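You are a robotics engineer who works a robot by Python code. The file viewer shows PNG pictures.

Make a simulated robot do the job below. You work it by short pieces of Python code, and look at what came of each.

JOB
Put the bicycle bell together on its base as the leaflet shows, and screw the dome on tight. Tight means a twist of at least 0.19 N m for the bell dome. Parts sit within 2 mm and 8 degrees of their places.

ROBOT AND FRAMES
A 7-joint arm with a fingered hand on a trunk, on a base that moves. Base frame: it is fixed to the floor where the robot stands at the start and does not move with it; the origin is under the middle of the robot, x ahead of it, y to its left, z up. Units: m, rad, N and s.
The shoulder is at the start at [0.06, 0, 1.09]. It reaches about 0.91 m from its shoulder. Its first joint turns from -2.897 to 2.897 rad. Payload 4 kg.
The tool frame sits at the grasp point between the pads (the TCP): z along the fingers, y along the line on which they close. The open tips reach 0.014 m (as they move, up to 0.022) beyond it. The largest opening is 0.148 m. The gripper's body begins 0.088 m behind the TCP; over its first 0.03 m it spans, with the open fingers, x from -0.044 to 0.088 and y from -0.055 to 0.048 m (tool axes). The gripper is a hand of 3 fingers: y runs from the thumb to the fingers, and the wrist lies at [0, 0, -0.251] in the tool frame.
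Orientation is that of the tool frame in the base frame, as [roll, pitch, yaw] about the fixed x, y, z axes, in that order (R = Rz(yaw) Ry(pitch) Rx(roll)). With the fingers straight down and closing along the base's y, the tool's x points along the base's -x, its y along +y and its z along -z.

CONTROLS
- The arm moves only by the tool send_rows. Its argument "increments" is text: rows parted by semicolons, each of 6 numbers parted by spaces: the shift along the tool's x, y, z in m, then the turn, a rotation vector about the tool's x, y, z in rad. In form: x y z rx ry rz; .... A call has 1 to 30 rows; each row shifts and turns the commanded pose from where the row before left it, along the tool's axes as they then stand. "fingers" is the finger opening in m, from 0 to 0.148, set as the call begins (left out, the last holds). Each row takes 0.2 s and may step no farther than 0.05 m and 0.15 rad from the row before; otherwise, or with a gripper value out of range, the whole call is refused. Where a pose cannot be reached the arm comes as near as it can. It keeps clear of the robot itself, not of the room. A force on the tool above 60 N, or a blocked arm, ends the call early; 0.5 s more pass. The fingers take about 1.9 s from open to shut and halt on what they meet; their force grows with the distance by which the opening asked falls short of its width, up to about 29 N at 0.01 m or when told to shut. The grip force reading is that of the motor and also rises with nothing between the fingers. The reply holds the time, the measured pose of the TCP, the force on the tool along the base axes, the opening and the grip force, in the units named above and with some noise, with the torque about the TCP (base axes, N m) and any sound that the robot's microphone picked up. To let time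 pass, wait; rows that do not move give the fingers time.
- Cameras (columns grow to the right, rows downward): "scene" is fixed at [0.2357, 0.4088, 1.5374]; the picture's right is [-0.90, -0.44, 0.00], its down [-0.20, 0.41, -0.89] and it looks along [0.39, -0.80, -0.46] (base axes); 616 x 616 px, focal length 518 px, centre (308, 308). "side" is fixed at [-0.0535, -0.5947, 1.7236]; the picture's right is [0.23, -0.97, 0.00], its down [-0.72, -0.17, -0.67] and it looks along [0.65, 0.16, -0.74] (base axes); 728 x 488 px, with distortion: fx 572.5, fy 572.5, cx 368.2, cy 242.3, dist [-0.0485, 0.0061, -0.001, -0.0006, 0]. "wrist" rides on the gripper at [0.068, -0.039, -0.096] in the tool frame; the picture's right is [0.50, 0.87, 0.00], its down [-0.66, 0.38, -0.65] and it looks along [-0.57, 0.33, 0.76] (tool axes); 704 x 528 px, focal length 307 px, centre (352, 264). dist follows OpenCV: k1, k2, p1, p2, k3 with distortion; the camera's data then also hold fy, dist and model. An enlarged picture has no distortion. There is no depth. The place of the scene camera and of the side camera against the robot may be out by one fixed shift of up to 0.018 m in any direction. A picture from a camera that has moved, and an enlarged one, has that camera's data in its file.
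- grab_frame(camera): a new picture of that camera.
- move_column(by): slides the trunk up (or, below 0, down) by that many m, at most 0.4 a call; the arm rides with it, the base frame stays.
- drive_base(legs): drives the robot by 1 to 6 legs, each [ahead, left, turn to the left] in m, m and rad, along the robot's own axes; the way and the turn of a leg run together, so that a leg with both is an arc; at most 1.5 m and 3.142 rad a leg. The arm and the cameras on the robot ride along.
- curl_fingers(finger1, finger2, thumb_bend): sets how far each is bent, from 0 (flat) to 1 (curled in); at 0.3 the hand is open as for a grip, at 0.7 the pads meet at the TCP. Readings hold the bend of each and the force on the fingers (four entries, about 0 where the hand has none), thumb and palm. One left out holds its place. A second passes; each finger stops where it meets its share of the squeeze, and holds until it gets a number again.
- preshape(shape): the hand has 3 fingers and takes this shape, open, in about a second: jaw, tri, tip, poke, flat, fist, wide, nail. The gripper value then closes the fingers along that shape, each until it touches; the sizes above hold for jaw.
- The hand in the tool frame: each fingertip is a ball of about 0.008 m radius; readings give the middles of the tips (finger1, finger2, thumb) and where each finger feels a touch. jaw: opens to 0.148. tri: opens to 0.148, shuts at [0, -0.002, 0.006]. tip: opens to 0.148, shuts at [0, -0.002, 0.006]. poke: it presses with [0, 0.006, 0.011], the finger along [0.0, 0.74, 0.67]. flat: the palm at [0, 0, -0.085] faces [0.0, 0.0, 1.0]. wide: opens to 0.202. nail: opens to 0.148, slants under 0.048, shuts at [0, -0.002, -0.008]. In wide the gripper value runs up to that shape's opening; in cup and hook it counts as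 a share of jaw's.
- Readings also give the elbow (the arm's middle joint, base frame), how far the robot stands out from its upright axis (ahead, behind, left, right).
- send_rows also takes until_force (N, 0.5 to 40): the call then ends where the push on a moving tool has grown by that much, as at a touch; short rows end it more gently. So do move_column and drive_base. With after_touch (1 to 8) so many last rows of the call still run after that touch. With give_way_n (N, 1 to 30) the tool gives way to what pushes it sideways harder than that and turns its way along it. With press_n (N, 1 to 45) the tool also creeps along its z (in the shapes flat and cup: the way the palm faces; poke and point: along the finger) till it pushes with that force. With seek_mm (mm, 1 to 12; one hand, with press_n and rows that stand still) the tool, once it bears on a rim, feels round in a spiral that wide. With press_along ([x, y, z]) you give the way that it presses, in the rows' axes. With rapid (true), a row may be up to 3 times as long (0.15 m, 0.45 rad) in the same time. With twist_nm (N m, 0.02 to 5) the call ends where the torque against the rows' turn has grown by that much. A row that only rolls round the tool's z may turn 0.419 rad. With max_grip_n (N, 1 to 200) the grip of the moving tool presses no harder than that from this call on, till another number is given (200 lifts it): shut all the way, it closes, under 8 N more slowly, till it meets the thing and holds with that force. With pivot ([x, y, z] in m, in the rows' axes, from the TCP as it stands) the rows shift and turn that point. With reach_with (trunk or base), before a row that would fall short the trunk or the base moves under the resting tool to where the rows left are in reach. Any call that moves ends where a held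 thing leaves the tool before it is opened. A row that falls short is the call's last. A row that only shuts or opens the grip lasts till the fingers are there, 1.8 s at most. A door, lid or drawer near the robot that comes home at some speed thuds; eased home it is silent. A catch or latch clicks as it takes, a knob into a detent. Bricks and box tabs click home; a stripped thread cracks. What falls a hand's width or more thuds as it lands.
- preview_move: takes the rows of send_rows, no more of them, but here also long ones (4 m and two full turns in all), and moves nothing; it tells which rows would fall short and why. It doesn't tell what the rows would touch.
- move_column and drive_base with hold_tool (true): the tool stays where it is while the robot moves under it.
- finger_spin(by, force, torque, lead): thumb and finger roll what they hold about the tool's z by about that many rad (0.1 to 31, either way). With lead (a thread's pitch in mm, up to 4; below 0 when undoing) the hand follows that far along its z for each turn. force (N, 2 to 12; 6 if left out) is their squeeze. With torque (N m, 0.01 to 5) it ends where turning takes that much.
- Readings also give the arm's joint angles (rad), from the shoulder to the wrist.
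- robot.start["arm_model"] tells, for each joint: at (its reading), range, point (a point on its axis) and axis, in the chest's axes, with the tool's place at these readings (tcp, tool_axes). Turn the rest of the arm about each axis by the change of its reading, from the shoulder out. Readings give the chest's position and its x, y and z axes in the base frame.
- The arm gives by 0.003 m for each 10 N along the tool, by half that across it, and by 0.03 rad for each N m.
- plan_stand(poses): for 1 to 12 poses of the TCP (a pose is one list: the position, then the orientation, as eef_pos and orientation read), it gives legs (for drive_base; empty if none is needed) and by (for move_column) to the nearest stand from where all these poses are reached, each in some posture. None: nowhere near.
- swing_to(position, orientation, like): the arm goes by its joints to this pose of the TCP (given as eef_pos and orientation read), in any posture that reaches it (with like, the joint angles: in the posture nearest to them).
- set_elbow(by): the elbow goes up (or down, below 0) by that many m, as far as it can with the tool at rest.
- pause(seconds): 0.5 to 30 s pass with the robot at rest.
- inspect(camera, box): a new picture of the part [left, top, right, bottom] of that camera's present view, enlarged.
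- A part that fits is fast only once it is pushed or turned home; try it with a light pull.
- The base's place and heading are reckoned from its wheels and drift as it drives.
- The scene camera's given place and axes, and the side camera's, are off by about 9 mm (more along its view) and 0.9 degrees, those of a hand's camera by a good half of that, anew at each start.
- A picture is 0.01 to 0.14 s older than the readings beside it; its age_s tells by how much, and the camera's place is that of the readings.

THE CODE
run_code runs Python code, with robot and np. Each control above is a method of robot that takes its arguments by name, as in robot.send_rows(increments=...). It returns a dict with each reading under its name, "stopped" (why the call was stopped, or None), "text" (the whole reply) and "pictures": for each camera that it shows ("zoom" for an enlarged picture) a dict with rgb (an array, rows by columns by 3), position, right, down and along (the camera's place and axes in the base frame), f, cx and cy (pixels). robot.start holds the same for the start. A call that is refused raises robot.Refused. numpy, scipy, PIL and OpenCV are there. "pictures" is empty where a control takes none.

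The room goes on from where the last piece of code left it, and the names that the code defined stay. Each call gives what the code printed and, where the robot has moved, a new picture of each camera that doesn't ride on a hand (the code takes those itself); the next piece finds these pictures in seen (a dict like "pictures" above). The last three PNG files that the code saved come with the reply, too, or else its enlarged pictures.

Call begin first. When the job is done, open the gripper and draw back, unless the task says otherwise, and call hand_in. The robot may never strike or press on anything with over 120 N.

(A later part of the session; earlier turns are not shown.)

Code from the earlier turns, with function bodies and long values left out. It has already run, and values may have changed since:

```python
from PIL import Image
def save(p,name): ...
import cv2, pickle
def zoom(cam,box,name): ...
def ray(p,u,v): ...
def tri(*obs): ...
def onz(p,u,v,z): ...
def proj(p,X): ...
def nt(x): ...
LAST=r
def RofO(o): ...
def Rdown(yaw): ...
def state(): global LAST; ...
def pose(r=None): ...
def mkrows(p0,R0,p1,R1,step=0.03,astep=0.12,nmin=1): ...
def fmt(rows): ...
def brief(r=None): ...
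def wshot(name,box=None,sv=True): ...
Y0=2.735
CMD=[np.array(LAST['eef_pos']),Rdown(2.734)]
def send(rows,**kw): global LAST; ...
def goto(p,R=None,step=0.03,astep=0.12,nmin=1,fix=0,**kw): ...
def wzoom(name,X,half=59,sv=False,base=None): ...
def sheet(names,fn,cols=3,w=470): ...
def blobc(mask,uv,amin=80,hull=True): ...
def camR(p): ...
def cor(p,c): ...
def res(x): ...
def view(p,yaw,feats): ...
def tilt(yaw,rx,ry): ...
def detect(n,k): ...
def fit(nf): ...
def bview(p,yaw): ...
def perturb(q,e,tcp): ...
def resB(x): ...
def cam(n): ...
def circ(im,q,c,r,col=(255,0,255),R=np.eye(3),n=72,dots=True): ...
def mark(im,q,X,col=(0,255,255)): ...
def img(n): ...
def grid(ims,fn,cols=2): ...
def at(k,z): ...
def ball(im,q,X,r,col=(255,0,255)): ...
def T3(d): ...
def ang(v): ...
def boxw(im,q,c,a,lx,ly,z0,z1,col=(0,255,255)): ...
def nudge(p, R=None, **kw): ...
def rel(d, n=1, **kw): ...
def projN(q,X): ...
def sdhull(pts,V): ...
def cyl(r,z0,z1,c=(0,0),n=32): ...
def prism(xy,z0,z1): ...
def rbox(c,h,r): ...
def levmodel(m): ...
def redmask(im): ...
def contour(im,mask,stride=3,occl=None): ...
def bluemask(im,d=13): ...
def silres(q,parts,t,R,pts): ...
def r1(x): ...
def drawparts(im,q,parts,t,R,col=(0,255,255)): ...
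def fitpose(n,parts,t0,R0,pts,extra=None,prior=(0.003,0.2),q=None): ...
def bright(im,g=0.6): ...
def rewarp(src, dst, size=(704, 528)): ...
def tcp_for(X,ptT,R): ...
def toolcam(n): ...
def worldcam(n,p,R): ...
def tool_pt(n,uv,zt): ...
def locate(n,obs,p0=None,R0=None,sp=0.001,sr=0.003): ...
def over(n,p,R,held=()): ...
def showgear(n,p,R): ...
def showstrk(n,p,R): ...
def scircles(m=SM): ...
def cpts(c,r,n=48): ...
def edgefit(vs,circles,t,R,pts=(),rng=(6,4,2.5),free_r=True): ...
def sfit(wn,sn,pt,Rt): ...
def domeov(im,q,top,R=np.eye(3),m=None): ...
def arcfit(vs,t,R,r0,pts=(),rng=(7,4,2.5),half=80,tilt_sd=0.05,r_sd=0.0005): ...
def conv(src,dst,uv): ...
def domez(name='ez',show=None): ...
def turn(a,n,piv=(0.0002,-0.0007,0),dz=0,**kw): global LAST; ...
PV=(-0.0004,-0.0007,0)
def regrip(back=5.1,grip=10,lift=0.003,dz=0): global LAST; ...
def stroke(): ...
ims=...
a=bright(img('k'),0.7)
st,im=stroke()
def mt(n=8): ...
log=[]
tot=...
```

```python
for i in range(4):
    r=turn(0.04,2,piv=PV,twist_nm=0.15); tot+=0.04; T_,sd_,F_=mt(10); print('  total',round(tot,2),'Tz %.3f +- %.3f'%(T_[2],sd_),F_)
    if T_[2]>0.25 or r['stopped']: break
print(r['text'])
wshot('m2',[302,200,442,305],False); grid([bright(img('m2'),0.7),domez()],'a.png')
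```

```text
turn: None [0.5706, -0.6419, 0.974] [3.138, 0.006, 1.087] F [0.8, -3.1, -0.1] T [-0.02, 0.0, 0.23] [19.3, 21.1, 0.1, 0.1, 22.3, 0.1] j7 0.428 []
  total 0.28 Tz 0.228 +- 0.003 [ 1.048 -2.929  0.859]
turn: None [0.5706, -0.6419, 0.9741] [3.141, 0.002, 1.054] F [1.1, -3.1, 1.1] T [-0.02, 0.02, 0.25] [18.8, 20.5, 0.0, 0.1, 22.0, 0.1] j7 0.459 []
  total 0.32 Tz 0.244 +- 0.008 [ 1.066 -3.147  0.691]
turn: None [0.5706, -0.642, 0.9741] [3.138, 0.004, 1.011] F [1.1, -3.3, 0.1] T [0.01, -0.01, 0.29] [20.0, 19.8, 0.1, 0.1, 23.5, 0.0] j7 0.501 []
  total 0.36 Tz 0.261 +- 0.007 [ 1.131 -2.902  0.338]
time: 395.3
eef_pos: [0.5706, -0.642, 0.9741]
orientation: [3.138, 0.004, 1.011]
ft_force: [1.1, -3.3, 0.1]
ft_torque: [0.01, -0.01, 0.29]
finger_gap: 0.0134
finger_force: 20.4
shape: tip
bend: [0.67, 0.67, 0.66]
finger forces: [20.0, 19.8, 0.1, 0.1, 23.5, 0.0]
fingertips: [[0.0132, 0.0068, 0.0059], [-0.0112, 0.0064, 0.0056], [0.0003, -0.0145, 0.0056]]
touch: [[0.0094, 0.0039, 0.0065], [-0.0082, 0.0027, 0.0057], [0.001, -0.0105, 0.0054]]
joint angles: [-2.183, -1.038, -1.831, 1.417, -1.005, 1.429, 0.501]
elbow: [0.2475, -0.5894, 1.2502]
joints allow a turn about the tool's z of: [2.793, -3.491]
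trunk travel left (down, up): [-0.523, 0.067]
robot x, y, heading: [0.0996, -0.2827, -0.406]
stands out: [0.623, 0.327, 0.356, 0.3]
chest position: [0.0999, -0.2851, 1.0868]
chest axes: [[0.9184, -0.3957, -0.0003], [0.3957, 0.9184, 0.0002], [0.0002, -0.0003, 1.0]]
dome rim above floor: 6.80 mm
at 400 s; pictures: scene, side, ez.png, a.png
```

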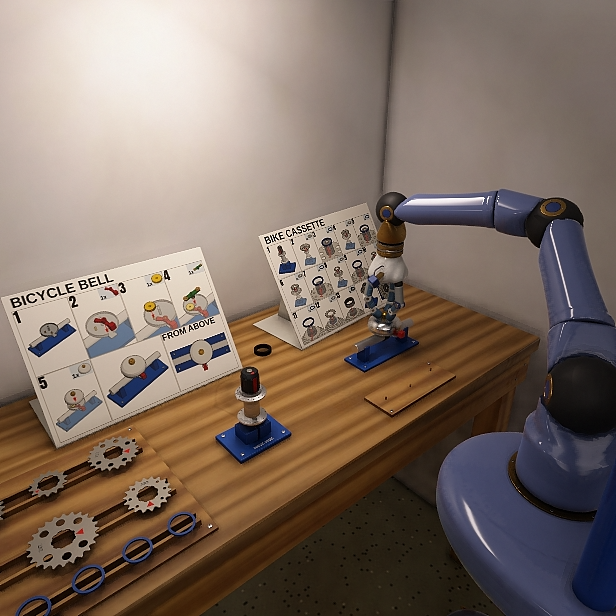

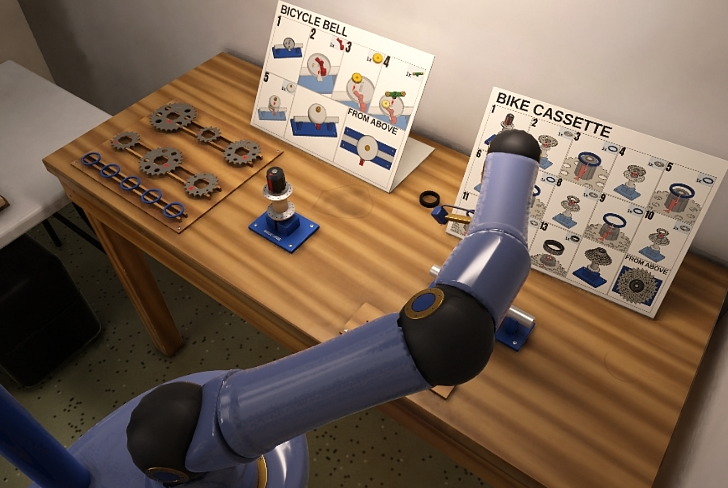

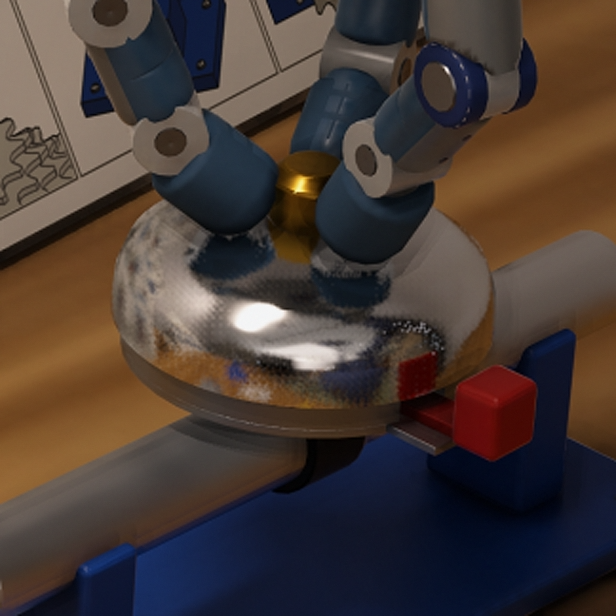

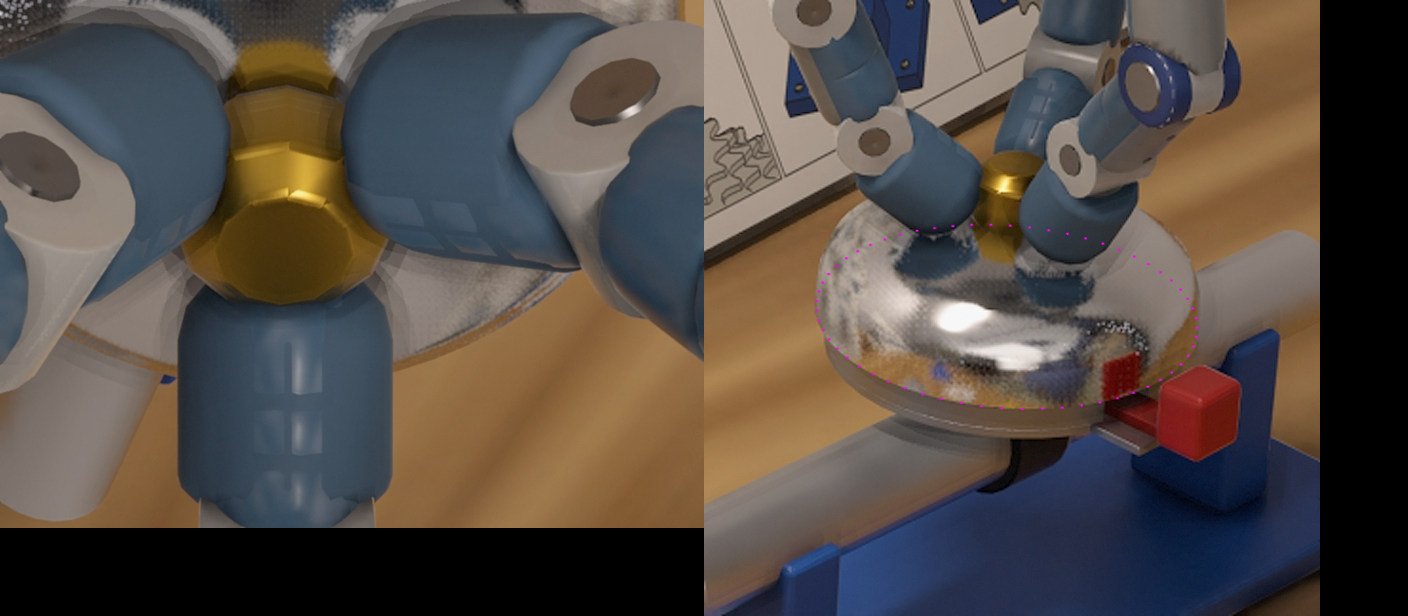

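```python
send('0 0 0 0 0 0',fingers=0.035); print(LAST['text']); robot.pause(seconds=2); print(mt(4))
wshot('m3',[302,200,442,305],False)
rel([0,0,0.02],4); goto([0.565,-0.638,1.01],Rdown(np.radians(127)),fingers=0.11,step=0.015); state(); brief()
wshot('f0',[232,60,512,290],False)
grid([bright(img('m2'),0.7),bright(img('m3'),0.7)],'a.png')
Image.fromarray(cv2.resize(over('f0',CMD[0],CMD[1]),None,fx=1.6,fy=1.6,interpolation=cv2.INTER_CUBIC)).save('b.png')
```

```text
time: 401.9
eef_pos: [0.5722, -0.6399, 0.973]
orientation: [3.141, 0.004, 1.004]
ft_force: [0.8, 0.1, 0.0]
mean force: [0.35, -1.09, 0.56]
ft_torque: [0.02, -0.02, 0.0]
finger_gap: 0.0348
finger_force: 0.0
shape: tip
bend: [0.61, 0.6, 0.61]
finger forces: [0.0, 0.0, 0.0, 0.0, 0.1, 0.0]
fingertips: [[0.021, 0.0131, 0.0063], [-0.023, 0.0123, 0.0062], [0.0005, -0.0247, 0.0058]]
joint angles: [-2.185, -1.038, -1.831, 1.417, -1.004, 1.428, 0.508]
elbow: [0.2481, -0.5901, 1.2511]
joints allow a turn about the tool's z of: [2.793, -3.491]
trunk travel left (down, up): [-0.523, 0.067]
robot x, y, heading: [0.0996, -0.2827, -0.406]
stands out: [0.623, 0.327, 0.356, 0.3]
chest position: [0.0998, -0.2848, 1.0868]
chest axes: [[0.9184, -0.3957, -0.0001], [0.3957, 0.9184, 0.0], [0.0001, -0.0001, 1.0]]
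(array([ 0.005 , -0.0025,  0.0025]), np.float64(0.0054486236794258425), array([0.1025, 0.1   , 0.0325]))
t 410.2 pos [0.5661, -0.6366, 1.008] o [-3.139, -0.003, 2.209] F [-0.06, -0.06, -0.22] Tq [0.0, 0.0, 0.03] gap 0.1076 ff 0.1 [0.1, 0.0, 0.0, 0.0, 0.1, 0.0] tips [[0.0535, 0.0312, 0.0062], [-0.0542, 0.0316, 0.006], [-0.0005, -0.0636, 0.0058]]
at 410 s; pictures: scene, side, a.png, b.png
```

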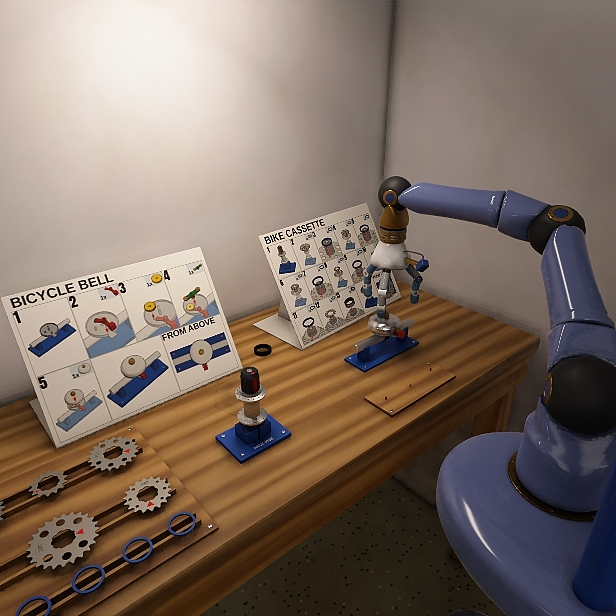

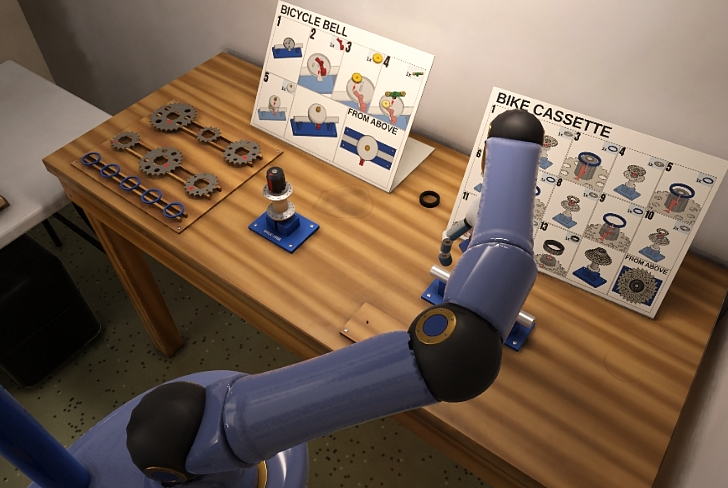

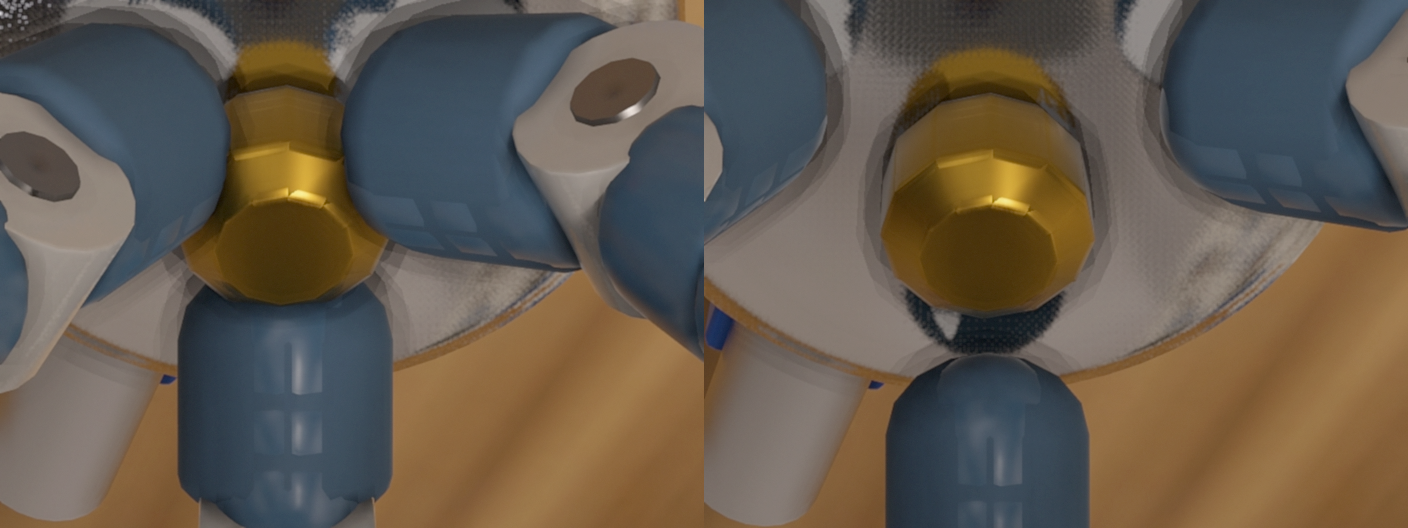

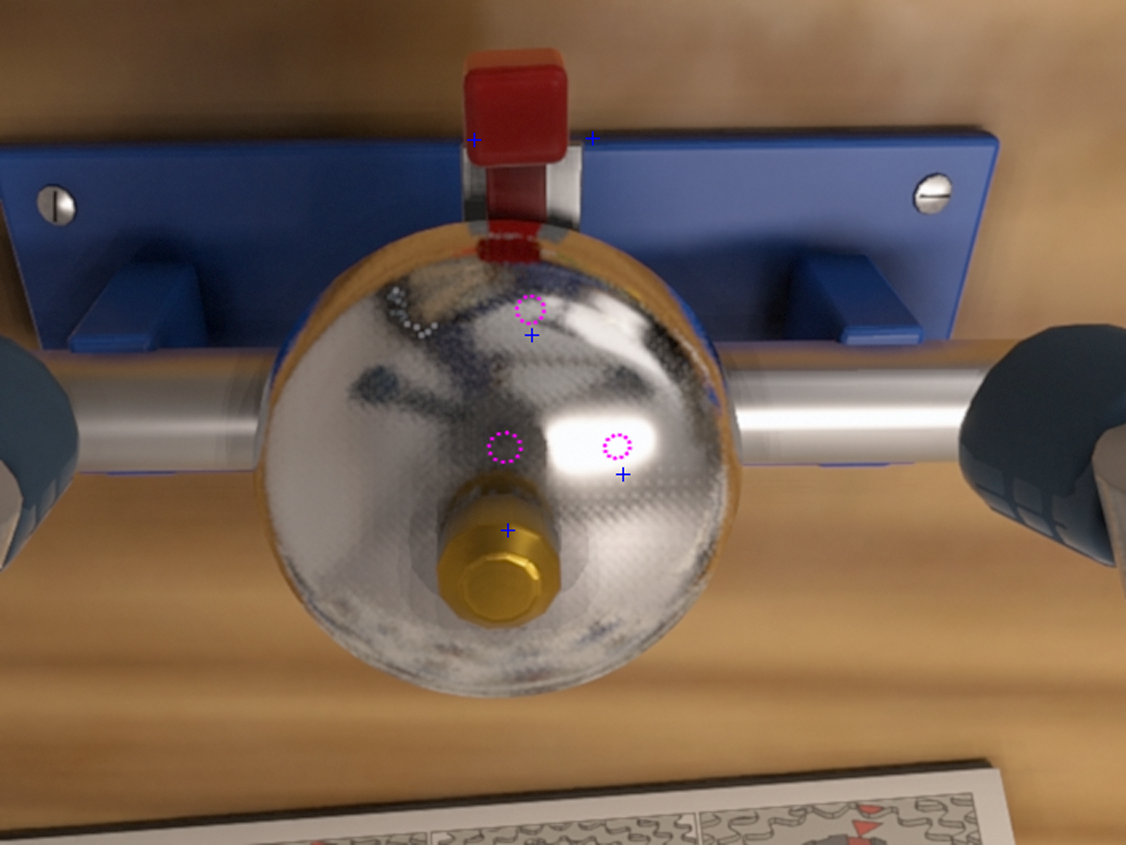

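```python
goto([0.53,-0.62,1.10],Y0,fingers=0.148); goto([0.36,-0.42,1.16],Y0); robot.pause(seconds=2); state(); brief()
Image.fromarray(domez('fz')).save('a.png'); zoom('side',[415,245,545,355],'b')
```

```text
t 416.3 pos [0.3629, -0.4178, 1.1604] o [3.137, -0.002, 2.732] F [0.01, -0.3, 0.27] Tq [-0.01, 0.01, 0.02] gap 0.1479 ff 0.1 [0.0, 0.1, 0.0, 0.0, 0.0, 0.0] tips [[0.0714, 0.0411, 0.0061], [-0.071, 0.0411, 0.007], [-0.0002, -0.0813, 0.0055]]
dome rim above floor: 6.80 mm
at 416 s; pictures: scene, side, fz.png, a.png, b.png
```

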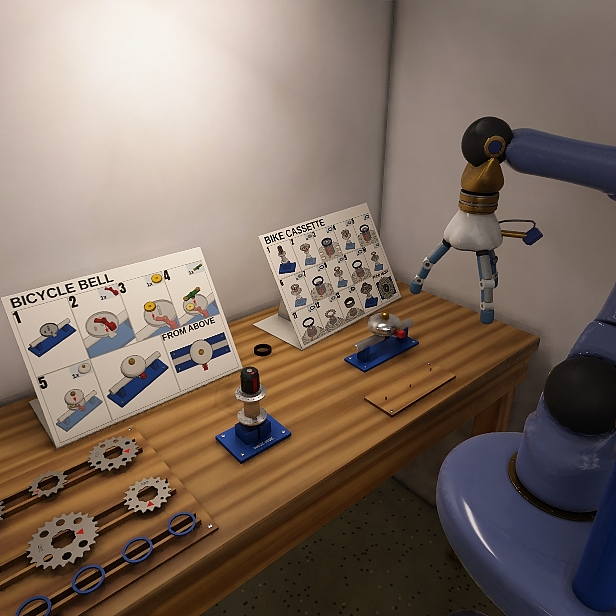

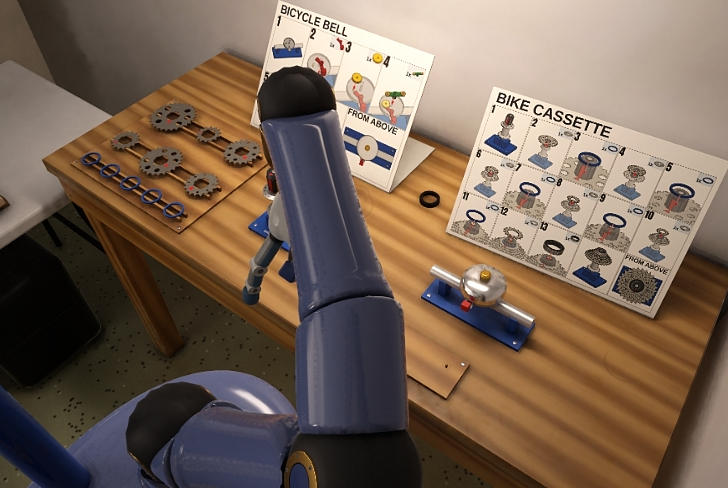

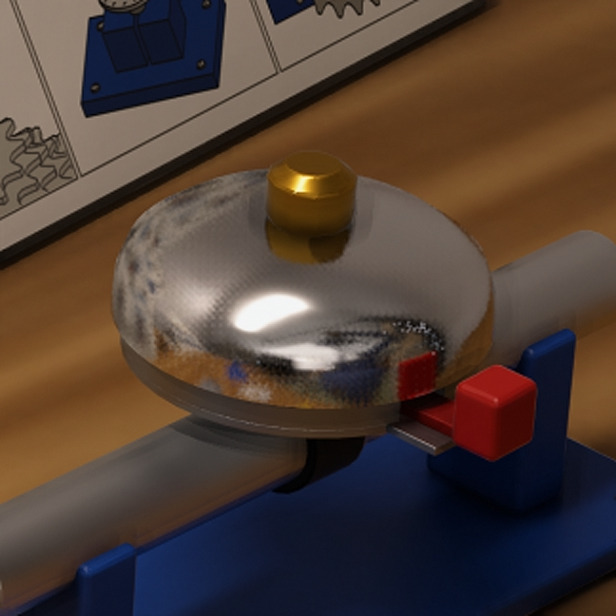

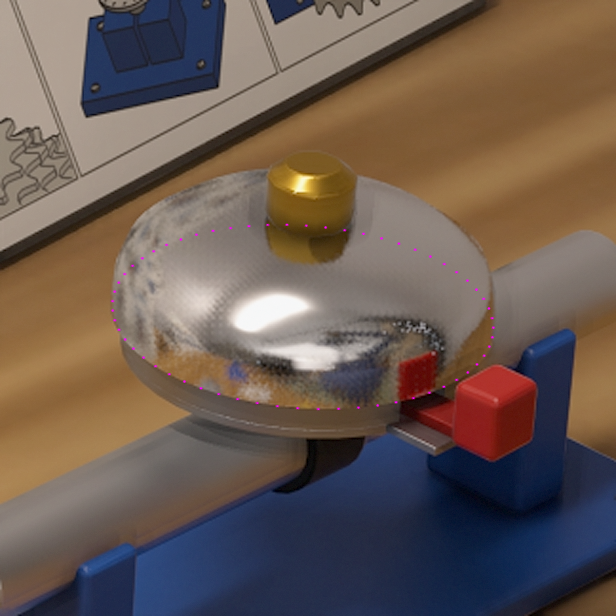

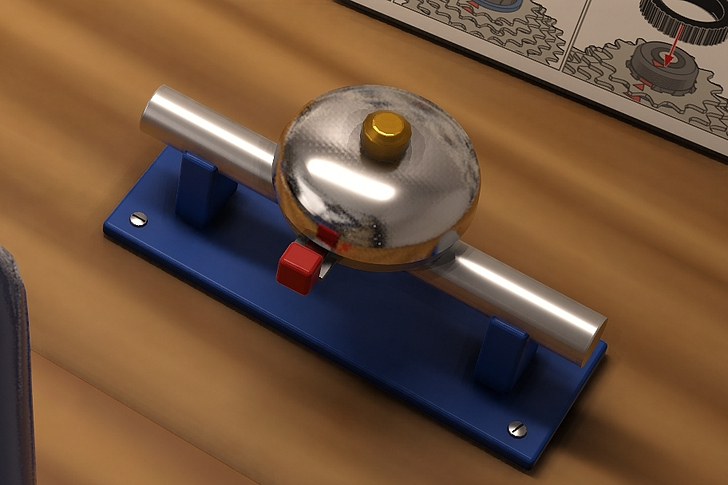

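Request:
hand_in()

```text
Handed in.
```

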